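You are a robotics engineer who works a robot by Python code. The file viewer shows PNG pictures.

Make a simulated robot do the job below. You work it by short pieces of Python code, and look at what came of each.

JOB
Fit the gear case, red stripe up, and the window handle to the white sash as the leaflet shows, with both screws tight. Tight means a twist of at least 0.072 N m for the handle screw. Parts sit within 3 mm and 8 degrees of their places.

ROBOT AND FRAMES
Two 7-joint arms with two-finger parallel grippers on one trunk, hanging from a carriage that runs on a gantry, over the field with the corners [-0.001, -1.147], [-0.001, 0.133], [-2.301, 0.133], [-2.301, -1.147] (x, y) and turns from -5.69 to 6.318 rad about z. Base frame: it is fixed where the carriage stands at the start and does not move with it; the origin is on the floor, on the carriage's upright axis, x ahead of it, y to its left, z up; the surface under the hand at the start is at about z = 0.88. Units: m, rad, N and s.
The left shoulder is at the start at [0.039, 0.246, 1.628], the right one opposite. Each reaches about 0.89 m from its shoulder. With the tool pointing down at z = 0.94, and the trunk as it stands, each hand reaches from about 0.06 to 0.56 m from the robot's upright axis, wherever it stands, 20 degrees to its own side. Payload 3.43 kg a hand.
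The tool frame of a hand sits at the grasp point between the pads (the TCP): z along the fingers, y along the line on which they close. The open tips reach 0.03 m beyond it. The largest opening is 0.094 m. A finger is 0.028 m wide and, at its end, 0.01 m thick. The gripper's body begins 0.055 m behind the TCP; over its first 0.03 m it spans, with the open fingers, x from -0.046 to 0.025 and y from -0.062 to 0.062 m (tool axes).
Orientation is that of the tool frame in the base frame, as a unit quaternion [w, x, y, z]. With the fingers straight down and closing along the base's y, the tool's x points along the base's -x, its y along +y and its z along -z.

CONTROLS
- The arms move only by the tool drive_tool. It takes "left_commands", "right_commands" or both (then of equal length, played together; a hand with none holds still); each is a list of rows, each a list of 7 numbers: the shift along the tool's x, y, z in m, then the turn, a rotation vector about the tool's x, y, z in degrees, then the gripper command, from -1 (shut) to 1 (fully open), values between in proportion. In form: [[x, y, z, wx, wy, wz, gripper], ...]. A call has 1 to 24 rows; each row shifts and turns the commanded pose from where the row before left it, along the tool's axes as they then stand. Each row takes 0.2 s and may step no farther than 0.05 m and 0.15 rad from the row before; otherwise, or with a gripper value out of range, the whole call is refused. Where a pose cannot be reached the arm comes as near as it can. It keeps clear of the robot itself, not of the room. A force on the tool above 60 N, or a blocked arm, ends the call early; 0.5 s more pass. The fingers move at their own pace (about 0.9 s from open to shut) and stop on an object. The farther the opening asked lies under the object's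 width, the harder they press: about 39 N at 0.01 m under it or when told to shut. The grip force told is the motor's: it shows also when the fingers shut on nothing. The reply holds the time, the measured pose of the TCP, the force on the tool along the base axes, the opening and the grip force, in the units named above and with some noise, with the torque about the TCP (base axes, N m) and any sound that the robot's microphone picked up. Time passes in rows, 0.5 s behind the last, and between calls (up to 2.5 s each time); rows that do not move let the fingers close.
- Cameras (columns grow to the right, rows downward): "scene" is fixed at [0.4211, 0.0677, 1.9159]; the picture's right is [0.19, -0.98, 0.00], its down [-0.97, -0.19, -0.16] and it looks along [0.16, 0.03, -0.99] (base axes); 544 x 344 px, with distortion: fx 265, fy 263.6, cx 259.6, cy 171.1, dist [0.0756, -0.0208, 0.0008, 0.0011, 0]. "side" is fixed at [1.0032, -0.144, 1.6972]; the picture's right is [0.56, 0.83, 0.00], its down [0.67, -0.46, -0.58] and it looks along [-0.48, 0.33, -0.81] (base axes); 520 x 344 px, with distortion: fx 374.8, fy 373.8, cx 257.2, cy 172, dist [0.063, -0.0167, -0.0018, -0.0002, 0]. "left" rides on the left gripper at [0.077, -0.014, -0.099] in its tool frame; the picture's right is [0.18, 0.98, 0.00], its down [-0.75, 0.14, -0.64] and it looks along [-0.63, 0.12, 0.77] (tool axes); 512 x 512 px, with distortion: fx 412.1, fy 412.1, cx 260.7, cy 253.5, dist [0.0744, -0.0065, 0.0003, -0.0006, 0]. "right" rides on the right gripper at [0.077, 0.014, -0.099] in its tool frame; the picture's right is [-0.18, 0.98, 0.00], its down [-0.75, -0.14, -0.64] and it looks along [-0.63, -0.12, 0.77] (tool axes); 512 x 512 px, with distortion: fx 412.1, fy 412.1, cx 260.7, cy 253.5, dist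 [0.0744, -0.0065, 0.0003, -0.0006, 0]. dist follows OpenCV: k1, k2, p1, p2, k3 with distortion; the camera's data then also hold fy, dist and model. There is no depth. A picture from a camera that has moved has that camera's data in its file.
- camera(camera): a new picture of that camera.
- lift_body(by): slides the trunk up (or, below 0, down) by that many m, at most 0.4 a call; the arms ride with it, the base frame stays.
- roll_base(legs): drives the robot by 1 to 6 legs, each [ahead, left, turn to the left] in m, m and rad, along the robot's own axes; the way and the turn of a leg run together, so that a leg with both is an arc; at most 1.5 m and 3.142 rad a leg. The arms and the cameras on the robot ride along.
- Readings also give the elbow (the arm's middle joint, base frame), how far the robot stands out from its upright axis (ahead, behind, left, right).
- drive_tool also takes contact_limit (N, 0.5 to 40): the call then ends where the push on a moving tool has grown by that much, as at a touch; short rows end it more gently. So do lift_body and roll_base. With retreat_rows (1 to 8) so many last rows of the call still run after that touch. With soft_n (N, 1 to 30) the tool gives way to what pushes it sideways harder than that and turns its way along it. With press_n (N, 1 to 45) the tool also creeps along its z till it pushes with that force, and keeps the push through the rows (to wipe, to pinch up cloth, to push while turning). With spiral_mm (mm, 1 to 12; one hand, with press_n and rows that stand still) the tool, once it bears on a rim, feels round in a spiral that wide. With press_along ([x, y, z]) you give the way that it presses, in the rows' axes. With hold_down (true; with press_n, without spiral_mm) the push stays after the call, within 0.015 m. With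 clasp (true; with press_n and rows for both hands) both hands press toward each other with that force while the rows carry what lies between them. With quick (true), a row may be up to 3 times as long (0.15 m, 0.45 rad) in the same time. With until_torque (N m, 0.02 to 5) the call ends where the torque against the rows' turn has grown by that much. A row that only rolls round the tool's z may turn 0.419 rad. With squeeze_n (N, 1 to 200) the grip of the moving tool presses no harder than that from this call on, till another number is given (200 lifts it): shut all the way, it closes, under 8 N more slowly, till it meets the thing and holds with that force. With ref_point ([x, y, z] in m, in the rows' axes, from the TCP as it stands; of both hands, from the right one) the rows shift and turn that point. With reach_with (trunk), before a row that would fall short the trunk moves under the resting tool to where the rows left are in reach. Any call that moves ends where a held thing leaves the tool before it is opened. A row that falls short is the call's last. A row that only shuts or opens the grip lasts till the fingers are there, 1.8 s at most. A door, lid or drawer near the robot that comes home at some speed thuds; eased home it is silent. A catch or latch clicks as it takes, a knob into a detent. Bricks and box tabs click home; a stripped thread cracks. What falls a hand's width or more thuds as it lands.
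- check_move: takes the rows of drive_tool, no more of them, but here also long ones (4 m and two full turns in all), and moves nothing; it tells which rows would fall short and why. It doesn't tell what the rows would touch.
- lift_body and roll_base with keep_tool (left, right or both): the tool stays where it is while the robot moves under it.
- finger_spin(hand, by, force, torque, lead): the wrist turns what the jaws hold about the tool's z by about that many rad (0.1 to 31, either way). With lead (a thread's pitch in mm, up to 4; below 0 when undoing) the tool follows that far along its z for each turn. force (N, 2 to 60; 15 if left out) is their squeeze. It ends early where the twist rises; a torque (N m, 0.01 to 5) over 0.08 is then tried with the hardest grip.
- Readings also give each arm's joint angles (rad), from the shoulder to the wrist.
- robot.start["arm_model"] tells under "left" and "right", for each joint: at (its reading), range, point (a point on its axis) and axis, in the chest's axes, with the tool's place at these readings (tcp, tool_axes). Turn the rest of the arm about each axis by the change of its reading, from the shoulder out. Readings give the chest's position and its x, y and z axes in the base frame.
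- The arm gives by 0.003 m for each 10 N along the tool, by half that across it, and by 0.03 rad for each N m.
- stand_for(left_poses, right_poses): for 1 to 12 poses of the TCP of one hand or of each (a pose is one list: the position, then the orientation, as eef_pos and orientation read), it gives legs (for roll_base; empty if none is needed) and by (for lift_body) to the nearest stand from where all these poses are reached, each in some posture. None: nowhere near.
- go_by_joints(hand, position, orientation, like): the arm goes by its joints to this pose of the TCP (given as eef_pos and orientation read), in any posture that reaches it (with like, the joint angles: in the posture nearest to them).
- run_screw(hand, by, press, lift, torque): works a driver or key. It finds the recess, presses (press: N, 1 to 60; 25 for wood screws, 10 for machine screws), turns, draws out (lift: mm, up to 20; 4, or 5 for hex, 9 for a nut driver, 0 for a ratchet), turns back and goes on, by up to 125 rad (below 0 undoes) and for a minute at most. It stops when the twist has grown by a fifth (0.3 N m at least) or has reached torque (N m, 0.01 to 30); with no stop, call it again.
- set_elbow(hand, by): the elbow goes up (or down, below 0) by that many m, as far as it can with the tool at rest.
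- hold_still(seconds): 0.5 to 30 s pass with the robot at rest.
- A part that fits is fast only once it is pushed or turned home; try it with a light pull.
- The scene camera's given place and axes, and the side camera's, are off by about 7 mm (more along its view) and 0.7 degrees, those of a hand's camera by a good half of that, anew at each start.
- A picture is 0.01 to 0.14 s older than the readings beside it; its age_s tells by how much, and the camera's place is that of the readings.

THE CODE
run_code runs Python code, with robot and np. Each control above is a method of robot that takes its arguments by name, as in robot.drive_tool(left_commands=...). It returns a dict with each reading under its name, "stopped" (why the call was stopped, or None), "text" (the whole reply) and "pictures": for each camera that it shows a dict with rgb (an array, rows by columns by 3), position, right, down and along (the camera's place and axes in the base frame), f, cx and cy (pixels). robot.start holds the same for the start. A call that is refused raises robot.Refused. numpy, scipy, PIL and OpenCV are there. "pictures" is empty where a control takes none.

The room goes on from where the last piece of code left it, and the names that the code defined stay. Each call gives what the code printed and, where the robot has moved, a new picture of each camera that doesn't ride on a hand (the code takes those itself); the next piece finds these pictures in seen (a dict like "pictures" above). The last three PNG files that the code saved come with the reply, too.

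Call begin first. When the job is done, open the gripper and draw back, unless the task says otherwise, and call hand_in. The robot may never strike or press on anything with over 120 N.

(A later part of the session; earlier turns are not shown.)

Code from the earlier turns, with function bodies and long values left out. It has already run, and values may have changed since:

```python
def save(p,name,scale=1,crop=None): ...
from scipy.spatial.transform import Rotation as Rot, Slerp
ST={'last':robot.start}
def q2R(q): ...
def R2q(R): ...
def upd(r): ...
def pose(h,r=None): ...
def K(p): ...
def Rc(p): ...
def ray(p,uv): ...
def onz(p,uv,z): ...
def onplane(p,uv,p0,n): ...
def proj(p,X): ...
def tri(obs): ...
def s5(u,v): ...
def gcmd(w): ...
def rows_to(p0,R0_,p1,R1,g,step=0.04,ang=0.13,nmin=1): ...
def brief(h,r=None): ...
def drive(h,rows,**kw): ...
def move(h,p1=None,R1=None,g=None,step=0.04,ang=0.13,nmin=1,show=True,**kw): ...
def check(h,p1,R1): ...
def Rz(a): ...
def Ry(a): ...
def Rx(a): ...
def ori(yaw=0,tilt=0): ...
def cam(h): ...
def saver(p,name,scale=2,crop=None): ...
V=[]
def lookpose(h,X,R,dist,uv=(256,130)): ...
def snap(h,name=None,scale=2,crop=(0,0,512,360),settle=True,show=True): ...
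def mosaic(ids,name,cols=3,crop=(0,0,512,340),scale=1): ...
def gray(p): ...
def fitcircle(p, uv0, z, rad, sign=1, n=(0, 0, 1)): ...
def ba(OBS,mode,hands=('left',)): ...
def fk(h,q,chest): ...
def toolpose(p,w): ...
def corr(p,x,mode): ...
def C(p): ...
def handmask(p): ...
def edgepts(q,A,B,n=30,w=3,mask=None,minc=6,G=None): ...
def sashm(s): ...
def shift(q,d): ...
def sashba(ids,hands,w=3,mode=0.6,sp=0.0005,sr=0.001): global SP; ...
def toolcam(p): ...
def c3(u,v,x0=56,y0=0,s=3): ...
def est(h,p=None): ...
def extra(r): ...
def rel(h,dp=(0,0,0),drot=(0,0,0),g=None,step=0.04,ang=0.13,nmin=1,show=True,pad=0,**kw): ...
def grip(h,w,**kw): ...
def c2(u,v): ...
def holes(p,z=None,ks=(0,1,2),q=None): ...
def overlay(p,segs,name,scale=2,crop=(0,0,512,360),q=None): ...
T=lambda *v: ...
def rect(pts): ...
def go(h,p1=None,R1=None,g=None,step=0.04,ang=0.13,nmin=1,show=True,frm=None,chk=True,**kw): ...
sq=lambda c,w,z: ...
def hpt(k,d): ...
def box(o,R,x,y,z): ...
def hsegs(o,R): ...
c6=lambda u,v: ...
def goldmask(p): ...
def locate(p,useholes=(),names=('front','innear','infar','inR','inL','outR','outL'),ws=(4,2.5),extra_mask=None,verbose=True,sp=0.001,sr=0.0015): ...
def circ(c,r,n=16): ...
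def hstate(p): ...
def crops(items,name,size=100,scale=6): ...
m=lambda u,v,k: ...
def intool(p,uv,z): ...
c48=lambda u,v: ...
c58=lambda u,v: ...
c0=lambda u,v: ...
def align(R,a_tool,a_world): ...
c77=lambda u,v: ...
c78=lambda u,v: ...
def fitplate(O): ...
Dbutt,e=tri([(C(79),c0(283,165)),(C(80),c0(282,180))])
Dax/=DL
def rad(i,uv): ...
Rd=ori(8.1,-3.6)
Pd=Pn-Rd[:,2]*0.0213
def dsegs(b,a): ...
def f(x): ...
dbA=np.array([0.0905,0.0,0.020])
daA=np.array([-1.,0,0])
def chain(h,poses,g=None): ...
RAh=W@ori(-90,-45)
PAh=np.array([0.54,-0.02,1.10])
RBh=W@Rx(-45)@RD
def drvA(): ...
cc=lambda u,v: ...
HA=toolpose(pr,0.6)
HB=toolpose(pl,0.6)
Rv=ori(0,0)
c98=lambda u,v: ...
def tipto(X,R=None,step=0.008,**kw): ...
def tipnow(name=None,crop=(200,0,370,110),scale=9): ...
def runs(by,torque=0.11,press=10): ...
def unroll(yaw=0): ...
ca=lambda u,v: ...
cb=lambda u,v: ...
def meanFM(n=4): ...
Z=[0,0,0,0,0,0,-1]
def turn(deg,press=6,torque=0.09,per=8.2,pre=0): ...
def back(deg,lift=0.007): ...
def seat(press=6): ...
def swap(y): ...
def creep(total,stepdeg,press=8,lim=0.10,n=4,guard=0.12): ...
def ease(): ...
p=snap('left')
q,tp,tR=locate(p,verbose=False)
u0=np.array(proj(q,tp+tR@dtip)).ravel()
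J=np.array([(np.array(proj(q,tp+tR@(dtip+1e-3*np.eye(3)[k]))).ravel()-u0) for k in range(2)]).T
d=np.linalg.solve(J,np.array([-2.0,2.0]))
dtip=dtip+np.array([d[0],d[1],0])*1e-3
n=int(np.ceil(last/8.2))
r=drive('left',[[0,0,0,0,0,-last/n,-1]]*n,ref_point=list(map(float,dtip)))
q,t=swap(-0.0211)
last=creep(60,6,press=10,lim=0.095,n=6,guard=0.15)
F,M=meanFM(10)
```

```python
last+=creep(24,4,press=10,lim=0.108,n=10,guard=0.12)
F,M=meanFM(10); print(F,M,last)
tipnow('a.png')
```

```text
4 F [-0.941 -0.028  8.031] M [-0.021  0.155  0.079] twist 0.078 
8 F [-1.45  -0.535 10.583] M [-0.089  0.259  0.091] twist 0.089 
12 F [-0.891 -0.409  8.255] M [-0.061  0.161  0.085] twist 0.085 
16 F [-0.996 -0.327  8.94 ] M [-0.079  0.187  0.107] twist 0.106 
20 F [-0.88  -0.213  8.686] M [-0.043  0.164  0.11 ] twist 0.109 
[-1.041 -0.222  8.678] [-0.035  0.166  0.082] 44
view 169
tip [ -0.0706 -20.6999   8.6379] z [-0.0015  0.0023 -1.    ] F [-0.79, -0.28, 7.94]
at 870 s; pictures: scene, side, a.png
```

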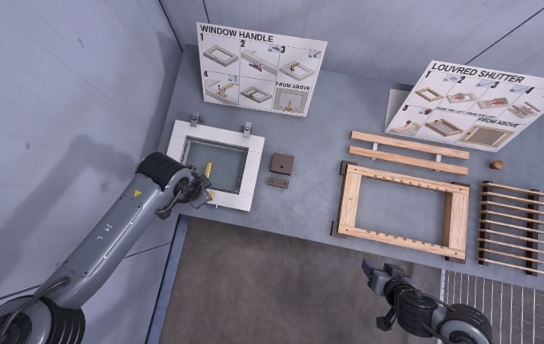

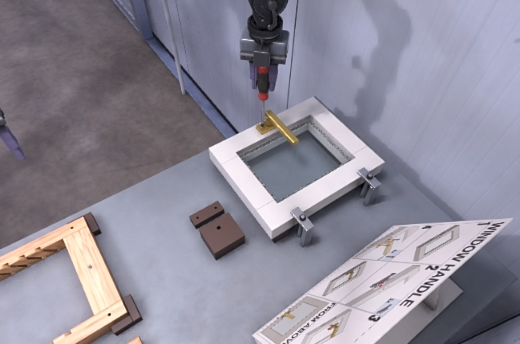

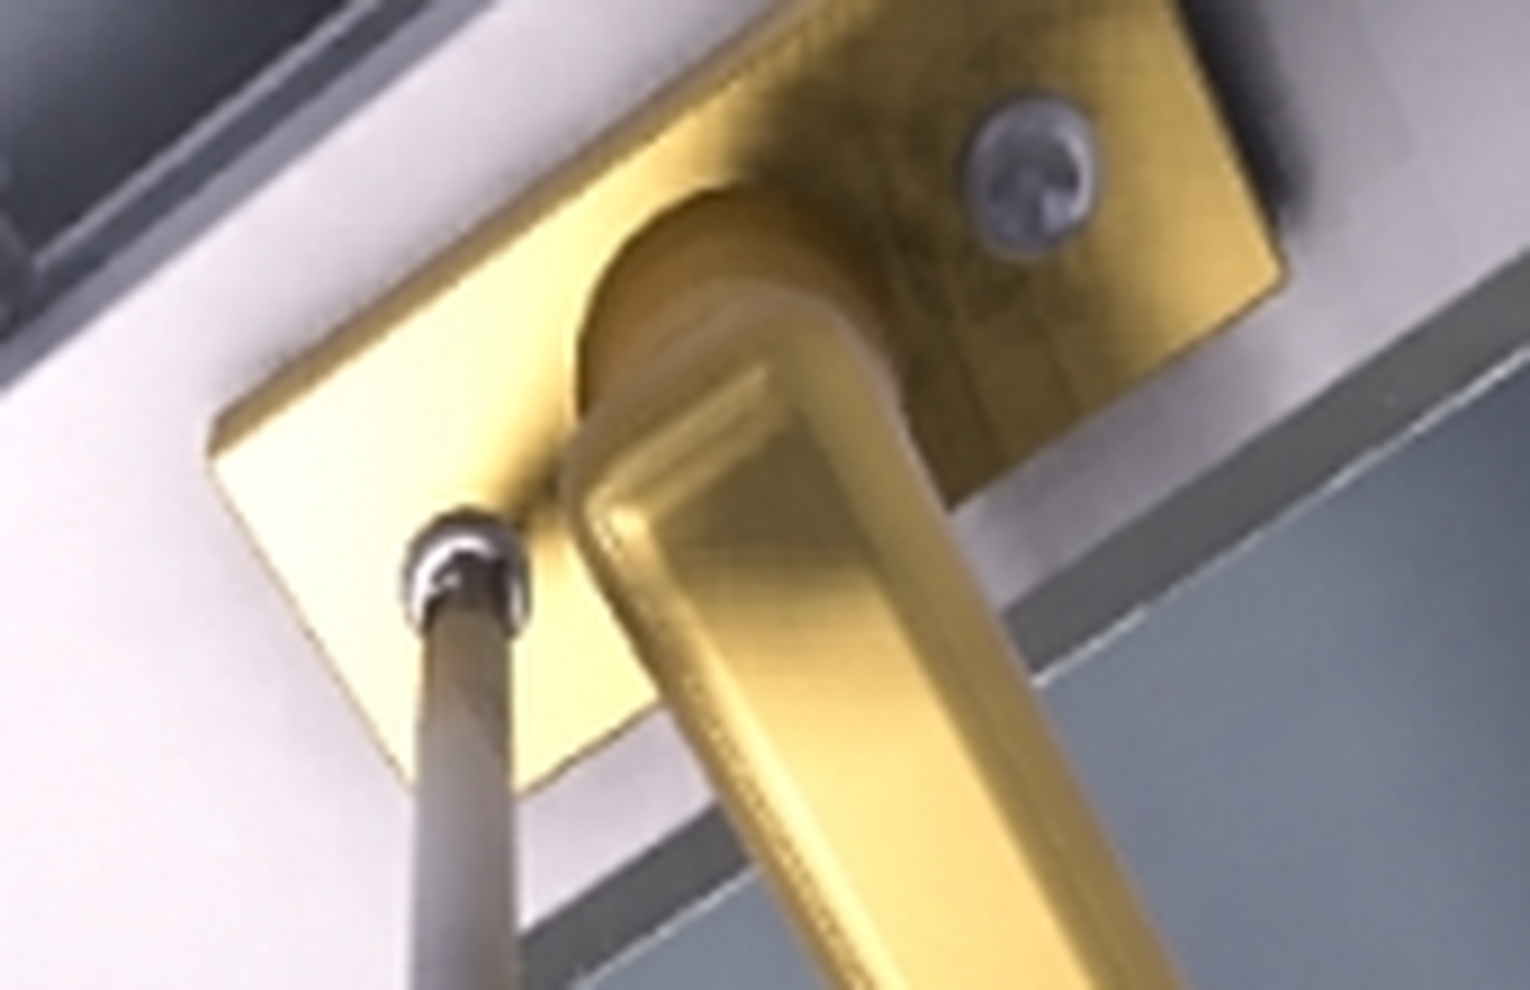

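```python
last-=ease()
r=drive('left',[[0,0,-0.002,0,0,0,-1]]*6+[Z]); extra(r); print(r['left_wrist_force'])
F,M=meanFM(12); print('free',F,M,last)
n=int(np.ceil(last/8.2)); r=drive('left',[[0,0,0,0,0,-last/n,-1]]*n,ref_point=list(map(float,dtip))); extra(r)
tipnow('a.png')
q,t=swap(0.0221)
print(ST['last']['left_joint angles'],ST['last']['left_elbow'])
```

```text
eased 2 [-1.12   -0.1333  8.74  ] [ 0.02    0.1833 -0.01  ]
[-0.1, -0.9, -1.3]
free [-0.1033  0.0042 -0.8442] [-0.0008  0.0033 -0.0058] 42
view 170
tip [ -1.1387 -20.4904  14.5318] z [ 0.0007  0.0034 -1.    ] F [-0.1, -0.03, -0.96]
view 171
tip [ -1.1342 -20.4292  14.5539] z [ 0.0007  0.0035 -1.    ] F [0.14, 0.12, -0.77]
view 173
tip [-23.9612  21.729   29.8619] z [ 0.0033 -0.0034 -1.    ] F [0.18, 0.0, -0.92]
view 176
tip [-1.3389 22.5111 17.5862] z [-0.0008 -0.0024 -1.    ] F [-0.37, -0.59, -0.98]
[1.103, 0.518, -1.321, 0.805, -1.286, -0.288, 1.773] [0.1895, 0.3529, 1.4972]
at 891 s; pictures: scene, side, a.png, b.png
```

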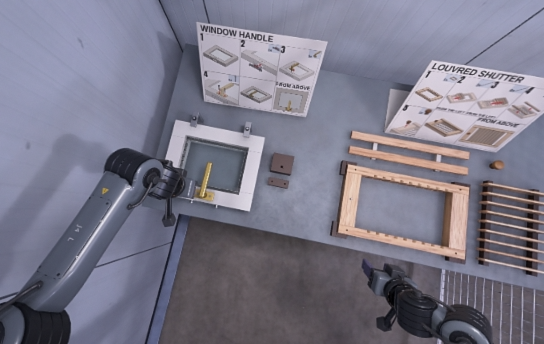

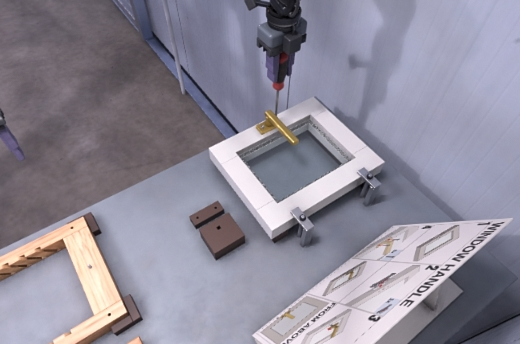

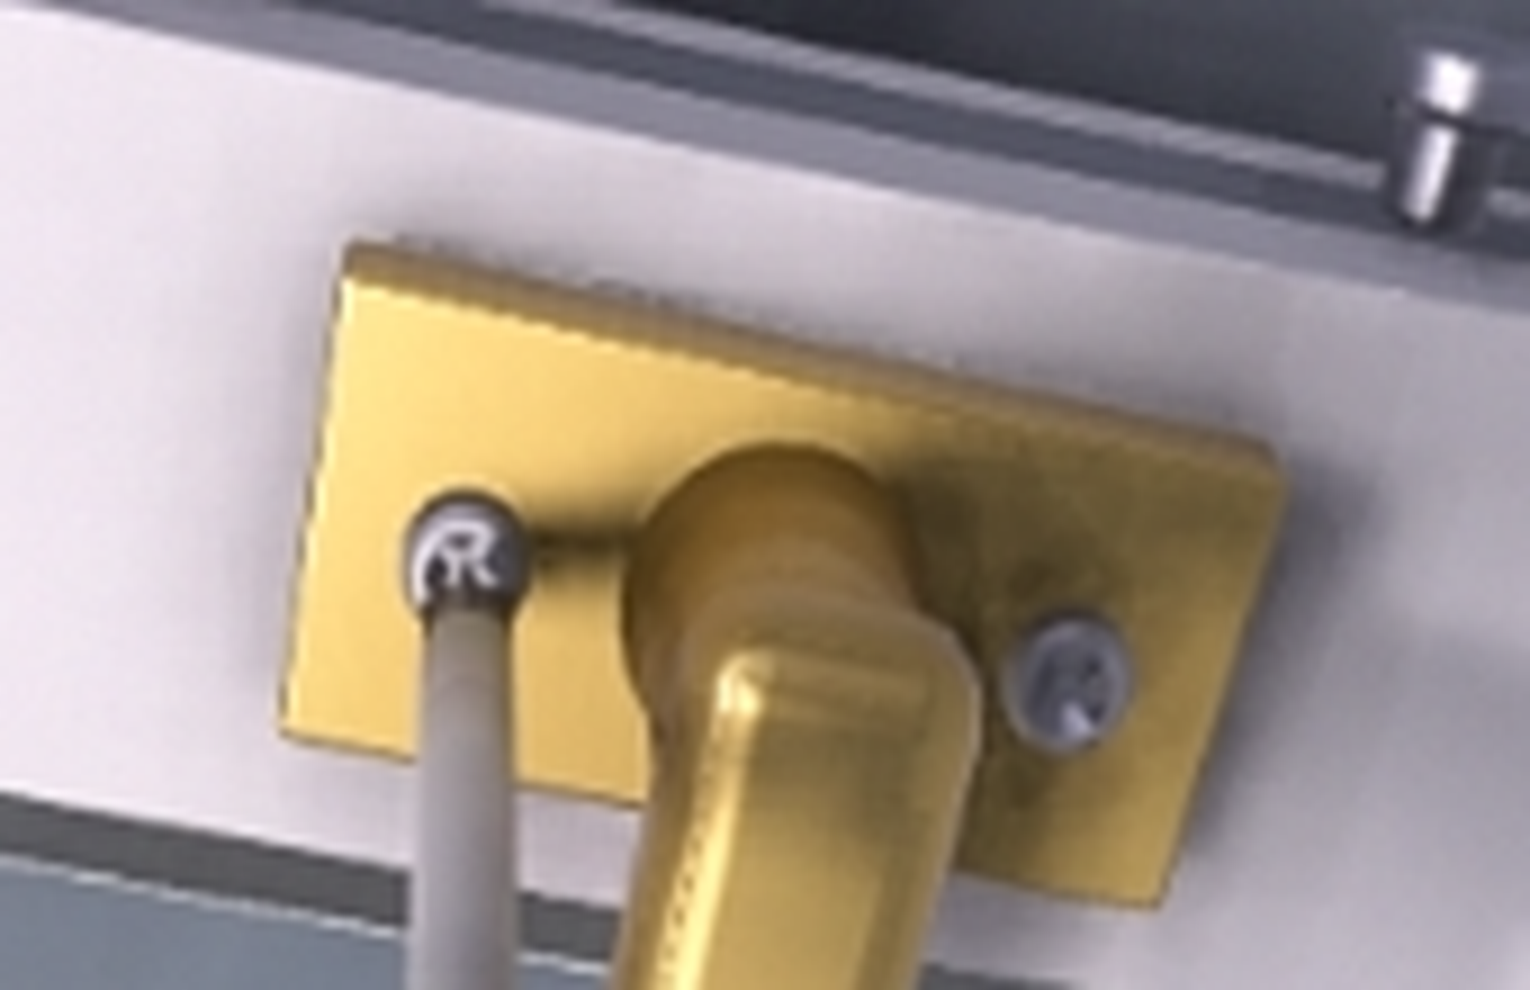

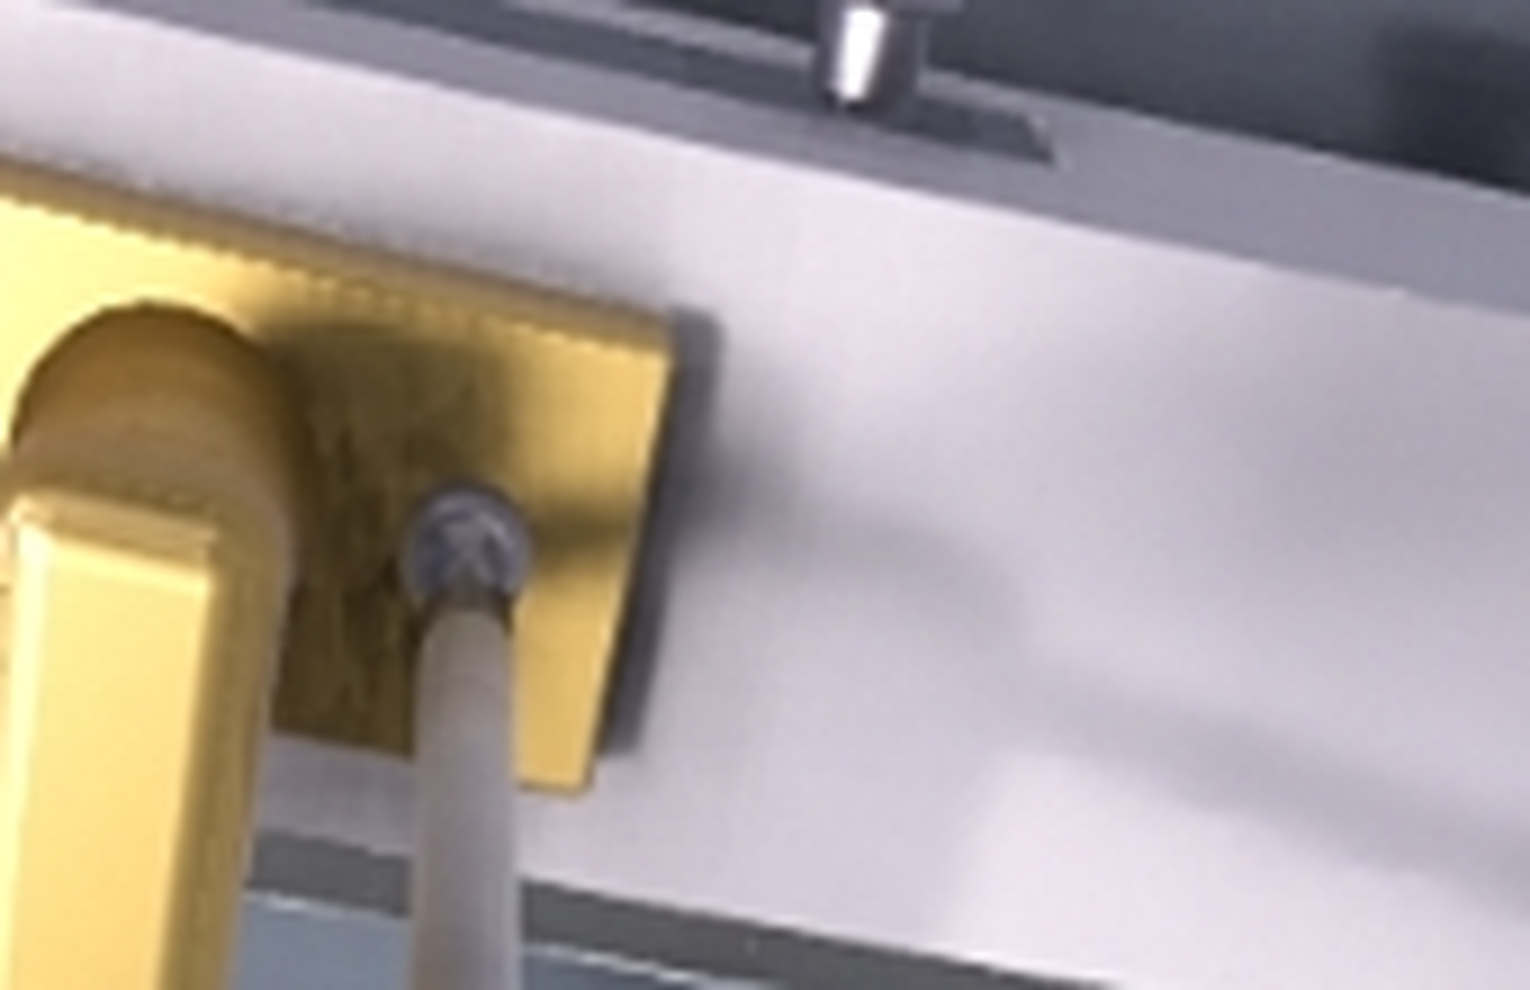

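```python
r=drive('left',[[0,0,0,0,0,7.6,-1]]*5+[Z],ref_point=list(map(float,dtip))); extra(r)
seat(press=9); tipnow('b.png')
F,M=meanFM(6); print('start',F,M)
last=38+creep(30,3,press=10,lim=0.09,n=8,guard=0.13)
print(last)
tipnow('a.png')
```

```text
view 177
tip [-0.4198 22.5599  9.1161] z [-0.0064 -0.0013 -1.    ] F [-1.09, -0.28, 8.76]
start [-0.8633  0.1233  8.4433] [0.0233 0.1567 0.0017]
3 F [-0.6738  0.3438  8.6487] M [0.0512 0.1062 0.0213] twist 0.022 
6 F [-0.3875  0.1825  8.4588] M [0.0187 0.0738 0.0175] twist 0.017 
9 F [-0.4138 -0.55    8.8838] M [-0.0688  0.0875  0.1025] twist 0.102 
47
view 178
tip [-0.1174 22.4912  9.0288] z [-0.0056 -0.0048 -1.    ] F [-0.32, -0.74, 8.65]
at 915 s; pictures: scene, side, b.png, a.png
```

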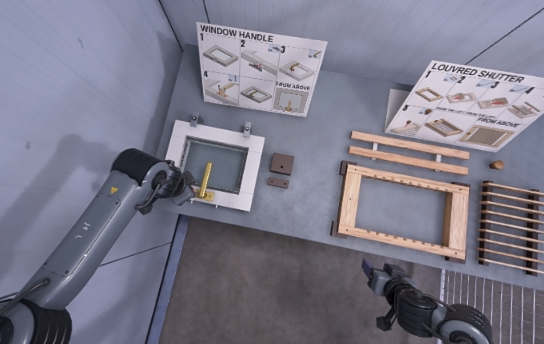

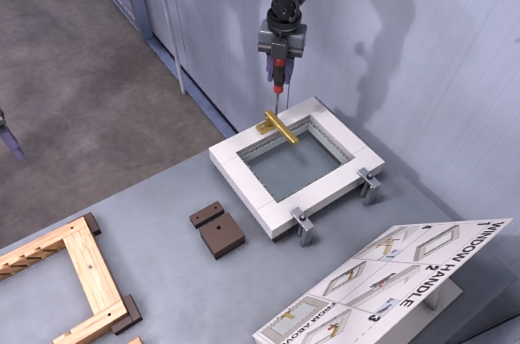

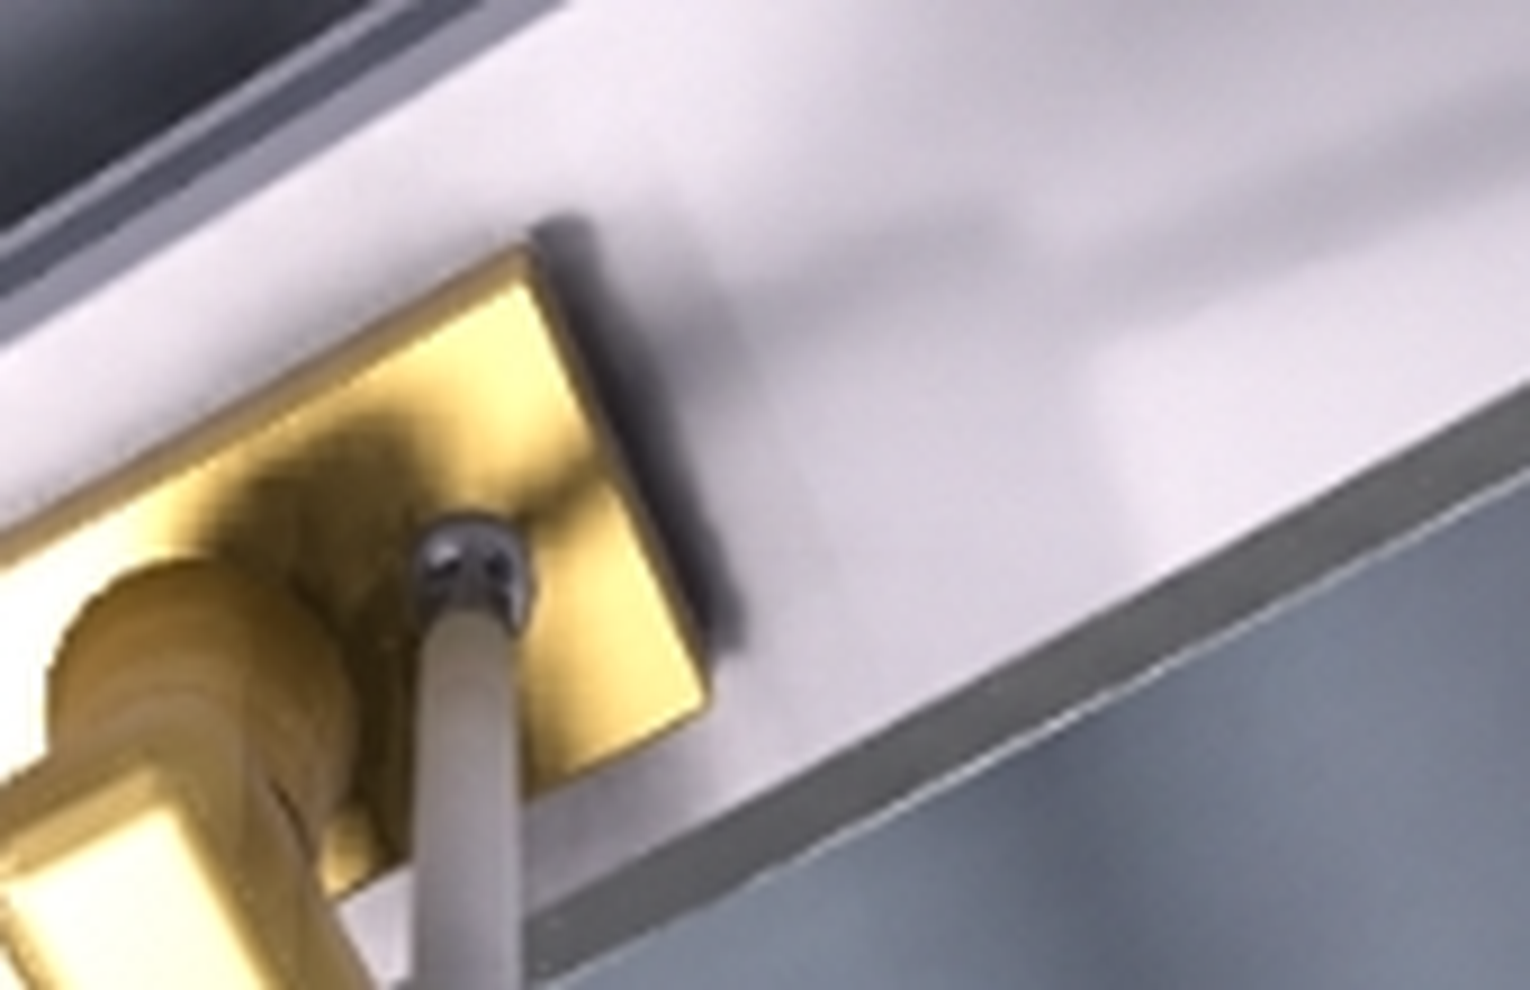

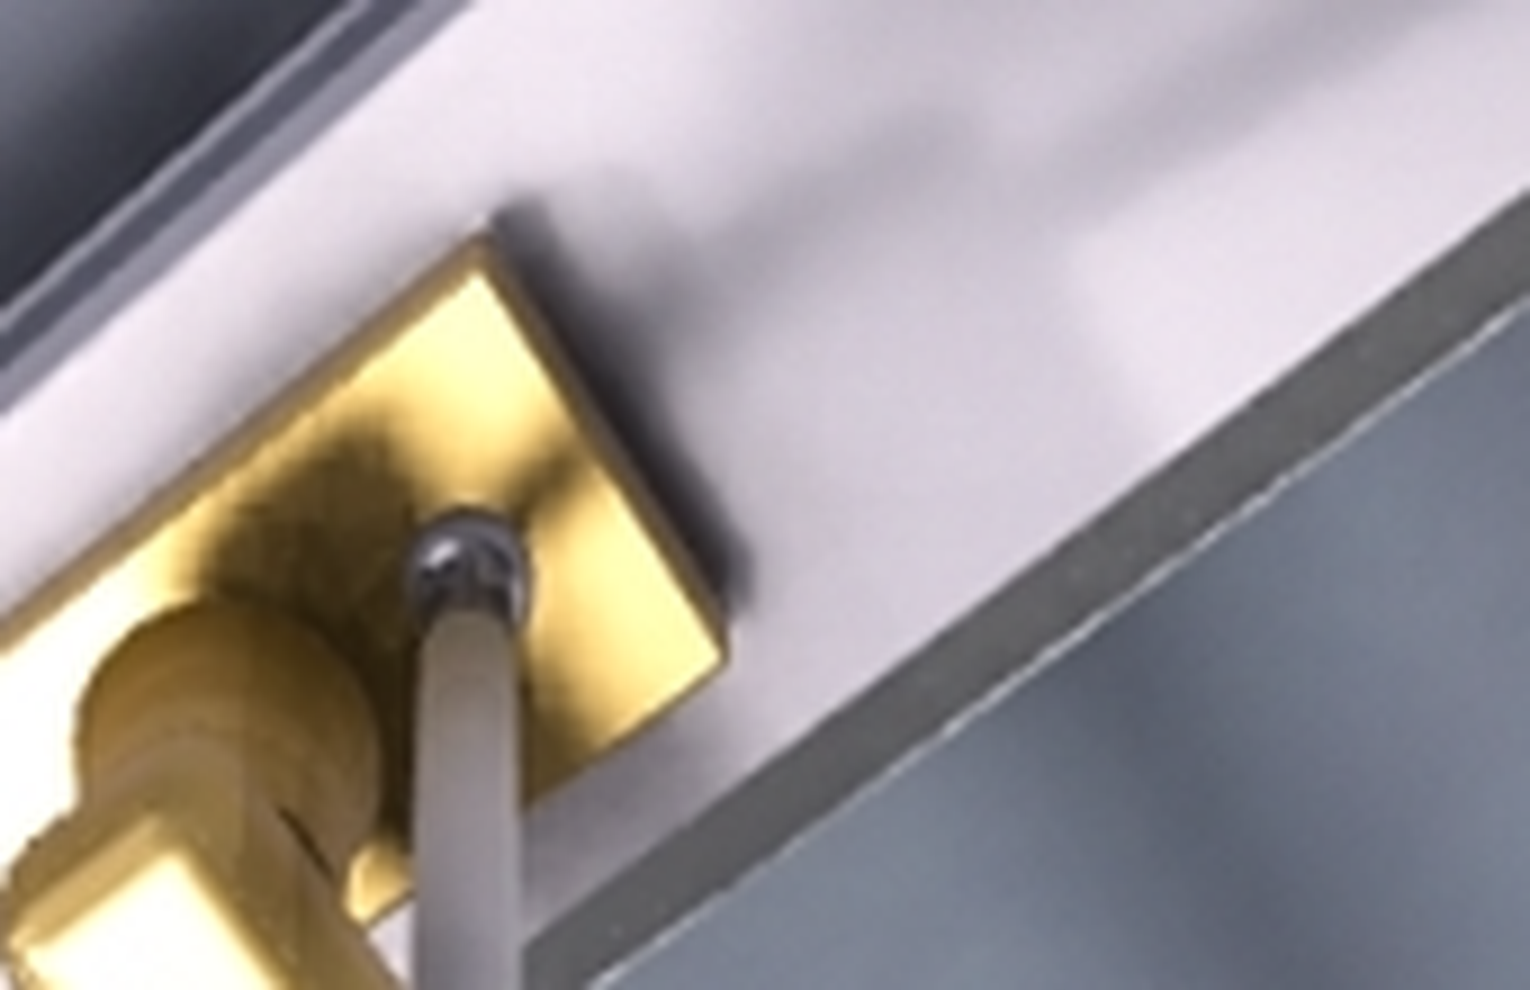

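```python
last+=creep(3,3,press=10,lim=0.09,n=10,guard=0.13)
last-=ease()
r=drive('left',[[0,0,-0.002,0,0,0,-1]]*8+[Z]); extra(r); print(r['left_wrist_force'])
n=int(np.ceil(last/8.2)); r=drive('left',[[0,0,0,0,0,-last/n,-1]]*n,ref_point=list(map(float,dtip))); extra(r)
q,t=swap(-0.0208)
r=drive('left',[[0,0,0,0,0,7.2,-1]]*5+[Z],ref_point=list(map(float,dtip))); extra(r)
seat(press=9); tipnow('b.png')
F,M=meanFM(6); print('start',F,M)
last=36+creep(21,3,press=10,lim=0.09,n=8,guard=0.13)
print(last)
```

```text
3 F [-0.432 -0.378  8.837] M [-0.062  0.073  0.107] twist 0.107 
eased 2 [-0.7467 -0.0733  8.9967] [ 0.03    0.09   -0.0067]
[0.3, -0.4, -0.9]
view 179
tip [-1.181  22.415  20.6003] z [-0.0013 -0.0055 -1.    ] F [-0.06, 0.1, -1.04]
view 181
tip [-23.7181 -20.9358  29.993 ] z [-0.0032  0.002  -1.    ] F [-0.22, -0.57, -1.12]
view 184
tip [ -0.798  -21.1815  17.0339] z [-0.0053  0.0006 -1.    ] F [0.15, -0.24, -0.97]
view 185
tip [ -0.5221 -20.7105   8.9967] z [-0.0026 -0.0022 -1.    ] F [-0.82, 0.03, 9.33]
start [-0.6733  0.3983  8.9617] [ 0.035   0.1117 -0.005 ]
3 F [-0.375   0.3925  8.9362] M [0.05   0.1012 0.0138] twist 0.014 
6 F [-0.6012  0.1425  9.015 ] M [0.0175 0.0912 0.0163] twist 0.016 
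9 F [-0.7925  0.1138  9.1612] M [0.0187 0.1087 0.1087] twist 0.109 
45
at 957 s; pictures: scene, side, b.png
```

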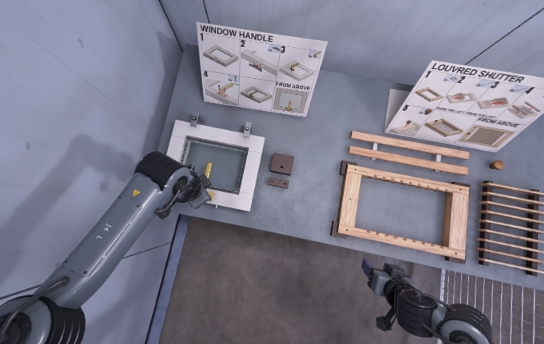

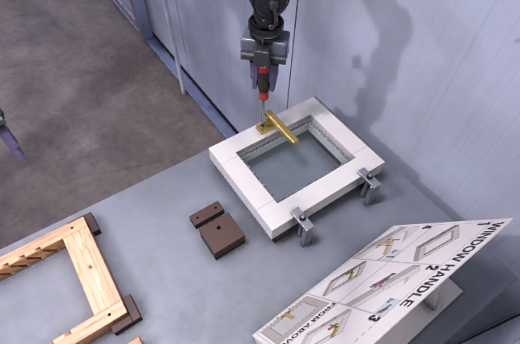

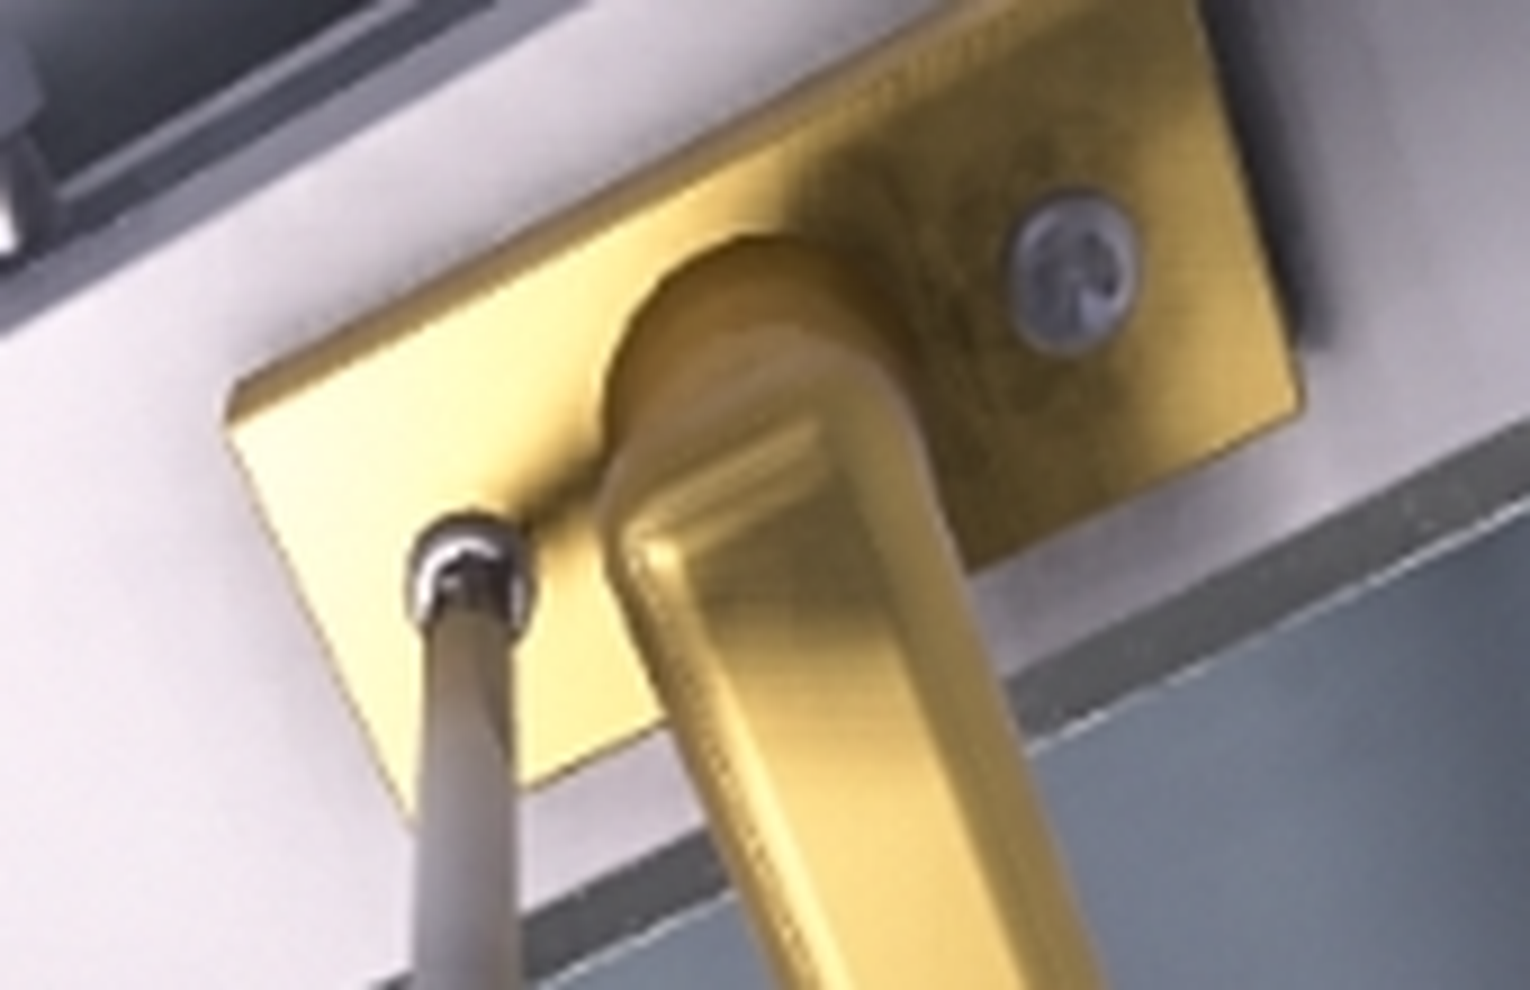

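```python
last-=ease()
r=drive('left',[[0,0,-0.002,0,0,0,-1]]*6+[[0,0,-0.006,0,0,0,-1]]*2+[Z]); extra(r); print(r['left_wrist_force'])
n=int(np.ceil(last/8.2)); r=drive('left',[[0,0,0,0,0,-last/n,-1]]*n,ref_point=list(map(float,dtip))); extra(r)
tipnow()
rel('left',(-0.04,-0.005,0.003),step=0.015,pad=1)
q,t=tipnow('a.png',crop=(180,0,400,160),scale=7)
print(HA,HB,RBh,RAh,PAh,dbA,daA)
print(V[-1].keys())
print(ST['last']['left_joint angles'],ST['last']['left_elbow'])
```

```text
eased 2 [-0.5333  0.1633  9.1433] [ 0.02    0.09   -0.0267]
[-0.4, -1.0, -0.7]
view 186
tip [ -0.8832 -20.911   28.778 ] z [-0.0002 -0.005  -1.    ] F [-0.07, 0.26, -0.87]
left p [0.4132 0.2382 1.1603] z [ 0.002 -0.002 -1.   ] y [ 0.002  1.    -0.002] F [-1.0, -0.1, -1.6] M [-0.03, 0.01, 0.0] gap 0.0296 34.7 stop None
view 187
tip [-41.1675 -26.3018  31.7849] z [ 0.0003 -0.0047 -1.    ] F [-0.15, -0.03, -0.86]
(array([ 0.5404, -0.0203,  1.1005]), array([[-0.4087,  0.819 ,  0.4028],
       [ 0.7043,  0.0023,  0.7099],
       [ 0.5805,  0.5738, -0.5778]])) (array([0.526 , 0.0298, 1.1194]), array([[-0.827 ,  0.3956,  0.3995],
       [-0.0015,  0.709 , -0.7052],
       [-0.5622, -0.5839, -0.5857]])) [[-0.8192  0.4056  0.4056]
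 [ 0.      0.7071 -0.7071]
 [-0.5736 -0.5792 -0.5792]] [[-0.4056  0.8192  0.4056]
 [ 0.7071  0.      0.7071]
 [ 0.5792  0.5736 -0.5792]] [ 0.54 -0.02  1.1 ] [0.0905 0.     0.02  ] [-1.  0.  0.]
dict_keys(['position', 'right', 'down', 'along', 'f', 'cx', 'cy', 'fy', 'dist', 'model', 'age_s', 'rgb', 'hand', 'tp', 'tR', 'q', 'chest', 'gap'])
[1.096, 0.604, -1.379, 1.157, -1.325, -0.311, 2.046] [0.1793, 0.3767, 1.5019]
at 964 s; pictures: scene, side, a.png
```

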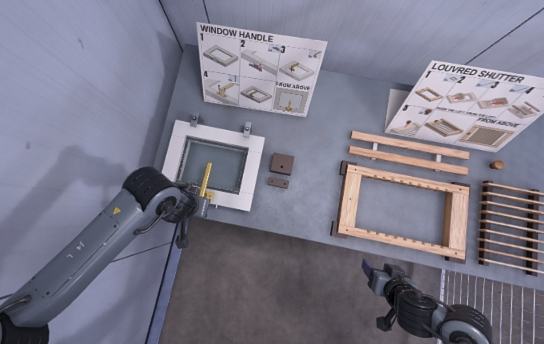

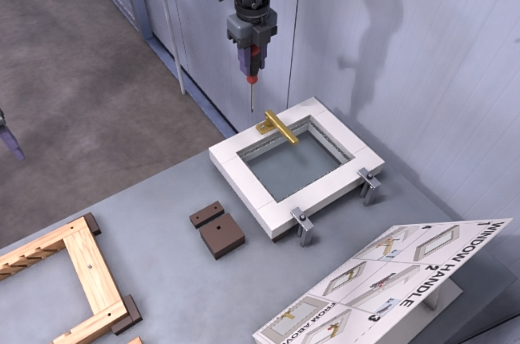

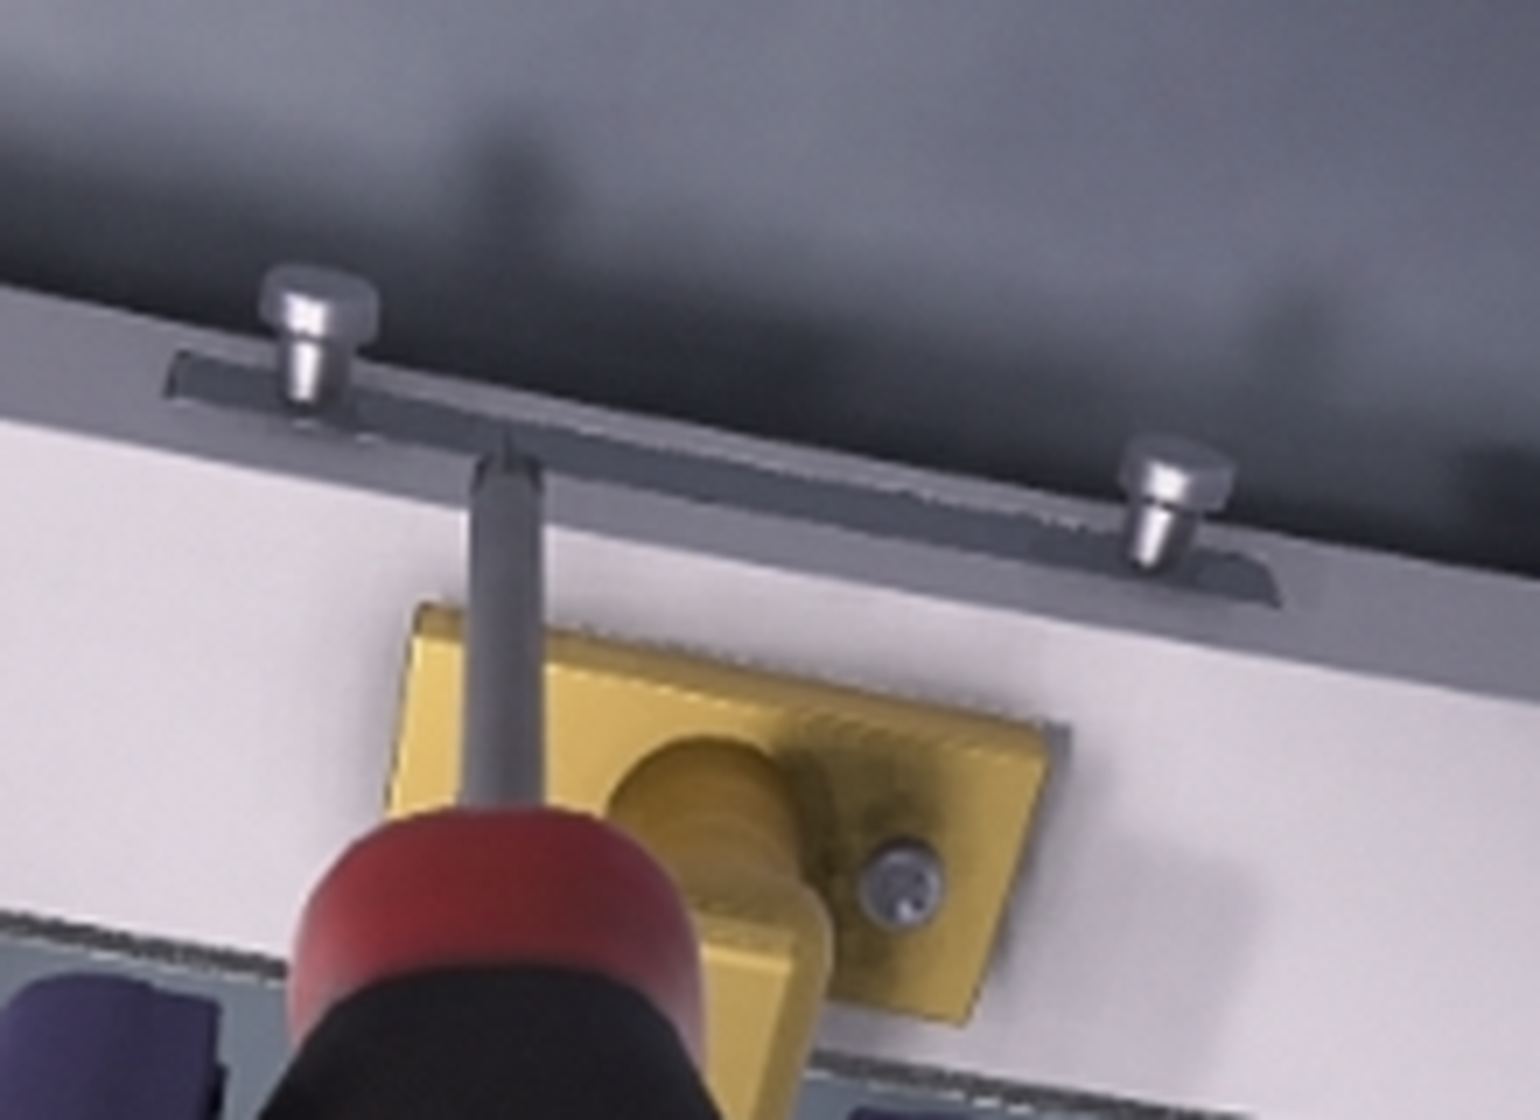

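```python
for i,v in enumerate(V):
    if np.linalg.norm(v['tp']-HA[0])<0.13 or np.linalg.norm(v['tp']-np.array(Pd))<0.1:
        print(i,v['hand'],np.round(v['tp'],3),np.round(v['tR'][:,2],2),v['q'],v['chest'],v['gap'])
print(Pd,Rd,Dbutt,Dax)
print(ST['last']['robot x, y, heading'], ST['last']['chest position'])
```

```text
12 right [ 0.471 -0.05   1.101] [-0.18  0.   -0.98] [ 0.304 -0.171 -0.333  1.229  0.051 -1.735  0.325] [-0.0005  0.0001  1.6272] 0.0942
13 right [ 0.469 -0.044  1.096] [-0.18  0.   -0.98] [ 0.304 -0.176 -0.342  1.206  0.054 -1.712  0.332] [-0.0005  0.0001  1.6272] 0.0942
14 left [ 0.512 -0.011  1.101] [ 0. -0. -1.] [ 0.089 -0.084  0.208  1.682 -0.513 -1.777  0.304] [-0.0013 -0.1008  1.5874] 0.094
66 left [ 0.566 -0.047  0.96 ] [-0. -0. -1.] [ 0.311  0.019 -0.014  0.998 -0.101 -1.309  0.459] [-0.0017 -0.1003  1.5856] 0.0279
67 left [ 0.566 -0.048  0.939] [-0. -0. -1.] [ 0.353  0.021 -0.023  0.878 -0.091 -1.229  0.454] [-0.0017 -0.1003  1.5856] 0.0279
68 left [ 0.566 -0.047  0.939] [ 0. -0. -1.] [ 0.347  0.021 -0.028  0.883 -0.087 -1.225  0.456] [-0.0017 -0.1003  1.5856] 0.008
69 left [ 0.567 -0.048  1.078] [ 0. -0. -1.] [ 0.244 -0.005  0.024  1.422 -0.113 -1.663  0.445] [-0.0017 -0.1003  1.5856] 0.008
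79 left [ 0.507 -0.122  1.032] [-0.03  0.14 -0.99] [ 0.304  0.026 -0.311  1.122 -0.328 -1.504 -0.435] [-0.0022 -0.1013  1.6258] 0.0937
80 left [ 0.496 -0.049  1.025] [ 0.07 -0.37 -0.93] [ 0.056 -0.133  0.414  1.37  -0.778 -1.227 -0.709] [-0.0014 -0.1004  1.6258] 0.0937
81 left [ 0.492 -0.102  1.036] [-0.14 -0.03 -0.99] [ 0.195 -0.11  -0.098  1.239  0.319 -1.555  0.309] [-0.0014 -0.1004  1.6258] 0.0937
82 right [ 0.511 -0.107  1.033] [-0.06 -0.02 -1.  ] [ 0.325 -0.084 -0.187  1.25  -0.239 -1.648  0.304] [-0.0016  0.0166  1.5586] 0.0504
83 right [ 0.511 -0.107  0.957] [-0.06 -0.01 -1.  ] [ 0.38  -0.068 -0.232  0.963 -0.206 -1.407  0.293] [-0.0016  0.0166  1.5586] 0.0504
84 right [ 0.511 -0.107  0.911] [-0.06 -0.01 -1.  ] [ 0.468 -0.08  -0.258  0.695 -0.169 -1.225  0.272] [-0.0016  0.0166  1.5586] 0.0264
85 right [ 0.512 -0.106  0.931] [-0.06 -0.01 -1.  ] [ 0.426 -0.073 -0.248  0.822 -0.185 -1.311  0.283] [-0.0016  0.0166  1.5586] 0.0264
87 right [ 0.54  -0.021  1.1  ] [ 0.41  0.71 -0.57] [ 0.229 -0.19   0.274  1.131 -0.983 -0.719  1.929] [-0.0016  0.0163  1.6246] 0.0264
88 left [0.526 0.031 1.12 ] [ 0.41 -0.7  -0.58] [ 0.161 -0.126  0.066  1.281 -0.935 -0.66   0.546] [-0.0016  0.0163  1.6246] 0.0464
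89 right [ 0.541 -0.02   1.1  ] [ 0.41  0.71 -0.57] [ 0.229 -0.19   0.274  1.131 -0.983 -0.719  1.929] [-0.0016  0.0163  1.6246] 0.0264
90 left [0.527 0.03  1.12 ] [ 0.4  -0.71 -0.58] [ 0.169 -0.124  0.068  1.269 -0.948 -0.661  0.552] [-0.0016  0.0163  1.6246] 0.0464
91 right [ 0.541 -0.02   1.1  ] [ 0.41  0.71 -0.57] [ 0.229 -0.19   0.274  1.131 -0.983 -0.719  1.929] [-0.0016  0.0163  1.6246] 0.0264
92 left [0.527 0.03  1.121] [ 0.4  -0.71 -0.58] [ 0.169 -0.127  0.07   1.272 -0.946 -0.67   0.565] [-0.0016  0.0163  1.6246] 0.0303
93 right [ 0.54  -0.021  1.101] [ 0.4   0.71 -0.58] [ 0.23  -0.19   0.271  1.133 -0.981 -0.724  1.929] [-0.0016  0.0163  1.6246] 0.0264
94 left [0.527 0.03  1.12 ] [ 0.4  -0.7  -0.59] [ 0.168 -0.124  0.065  1.274 -0.941 -0.67   0.553] [-0.0016  0.0163  1.6246] 0.03
95 right [ 0.515 -0.063  1.134] [ 0.4   0.71 -0.58] [ 0.168 -0.175  0.353  1.339 -1.21  -0.794  2.115] [-0.0016  0.0163  1.6246] 0.0506
[ 0.5118 -0.1069  0.9126] [[-0.9881 -0.1409 -0.0622]
 [-0.1406  0.99   -0.0088]
 [ 0.0628  0.     -0.998 ]] [ 0.4205 -0.1199  0.8971] [ 0.9881  0.1402 -0.0632]
[-0.1342, -0.0336, -0.0] [-0.1303, -0.0335, 1.6309]
at 964 s; pictures: none, as the robot has not moved
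```

```python
off=np.array(ST['last']['chest position'])-np.array([-0.0016,0.0163,1.6246]); off[2]=0; print(off)
PB=HB[0]+off
R1=Rot.from_rotvec(0.4*Rot.from_matrix(RBh@Rv.T).as_rotvec()).as_matrix()@Rv
print(chain('left',[((0.39,0.14,1.16),Rv),((0.38,0.05,1.15),R1),(PB,RBh)]))
go('left',(0.39,0.14,1.16),Rv,step=0.025); print(ST['last']['left_joint angles'],ST['last']['left_elbow'])
go('left',(0.38,0.05,1.15),R1,step=0.025,ang=0.08); print(ST['last']['left_joint angles'],ST['last']['left_elbow'])
```

```text
[-0.1287 -0.0498  0.    ]
every row is in reach
left p [0.3935 0.1395 1.1617] z [ 0.  0. -1.] y [0. 1. 0.] F [-0.1, -0.6, -0.8] M [0.01, 0.02, -0.02] gap 0.0296 34.2 stop None
   err mm [1.6884 0.1236 1.336 ] deg [-0.0577  0.082  -0.0421]
[1.19, 0.469, -1.573, 1.271, -1.297, -0.267, 2.337] [0.2027, 0.3397, 1.51]
left p [0.3795 0.049  1.15  ] z [ 0.2132 -0.3034 -0.9287] y [ 0.1287  0.951  -0.2811] F [-0.1, -0.5, -1.4] M [0.03, -0.04, -0.01] gap 0.0296 34.0 stop None
   err mm [-1.2796 -1.027  -0.5439] deg [ 0.2614 -0.0421  0.0103]
[1.065, 0.555, -1.546, 1.52, -0.883, -0.358, 2.222] [0.1783, 0.3635, 1.4773]
at 968 s; pictures: scene, side
```

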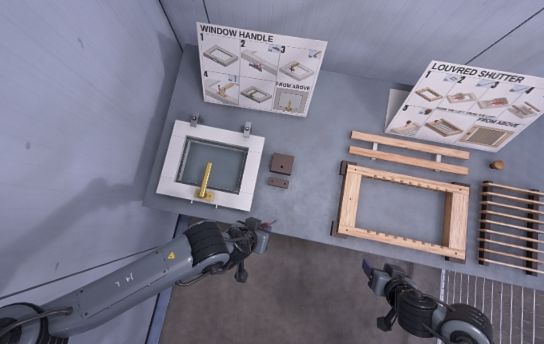

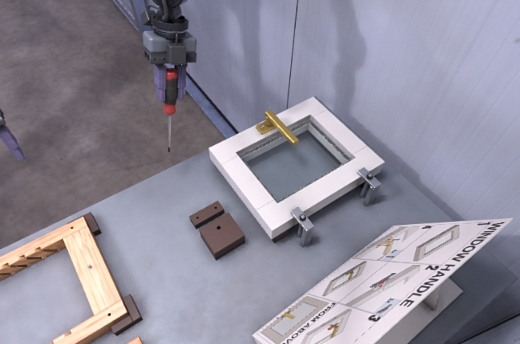

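```python
def fk(h,q,chest=None):
    m=robot.start['arm_model'][h]; chest=np.array(ST['last']['chest position']) if chest is None else chest
    J=m['joints'] if isinstance(m,dict) and 'joints' in m else m
    Rr=np.eye(3); t=np.zeros(3); pts=[]
    for j,qq in zip(J,q):
        P=np.array(j['point']); a=np.array(j['axis']); pts.append(Rr@P+t+chest)
        Rj=Rot.from_rotvec(a*(qq-j['at'])).as_matrix()
        t=t+Rr@(P-Rj@P); Rr=Rr@Rj
    return Rr@np.array(m['tcp'])+t+chest, Rr@np.array(m['tool_axes']).T, pts
print(robot.start['arm_model']['left'].keys())
q0=np.array(ST['last']['left_joint angles']); q1=np.array([0.168,-0.124,0.065,1.274,-0.941,-0.67,0.553])
for s in np.linspace(0,1,9):
    p,R,pts=fk('left',q0+(q1-q0)*s); print(round(s,2),p,R[:,2],'tip',p+R@dtip,'elbow',pts[3])
```

```text
dict_keys(['at', 'range', 'point', 'axis', 'slides', 'tcp', 'tool_axes'])
Traceback (most recent call last):
  File "code119", line 13, in <module>
    p,R,pts=fk('left',q0+(q1-q0)*s); print(round(s,2),p,R[:,2],'tip',p+R@dtip,'elbow',pts[3])
            ~~^^^^^^^^^^^^^^^^^^^^^
  File "code119", line 6, in fk
    P=np.array(j['point']); a=np.array(j['axis']); pts.append(Rr@P+t+chest)
               ~^^^^^^^^^
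TypeError: string indices must be integers, not 'str'
at 968 s; pictures: none, as the robot has not moved
```

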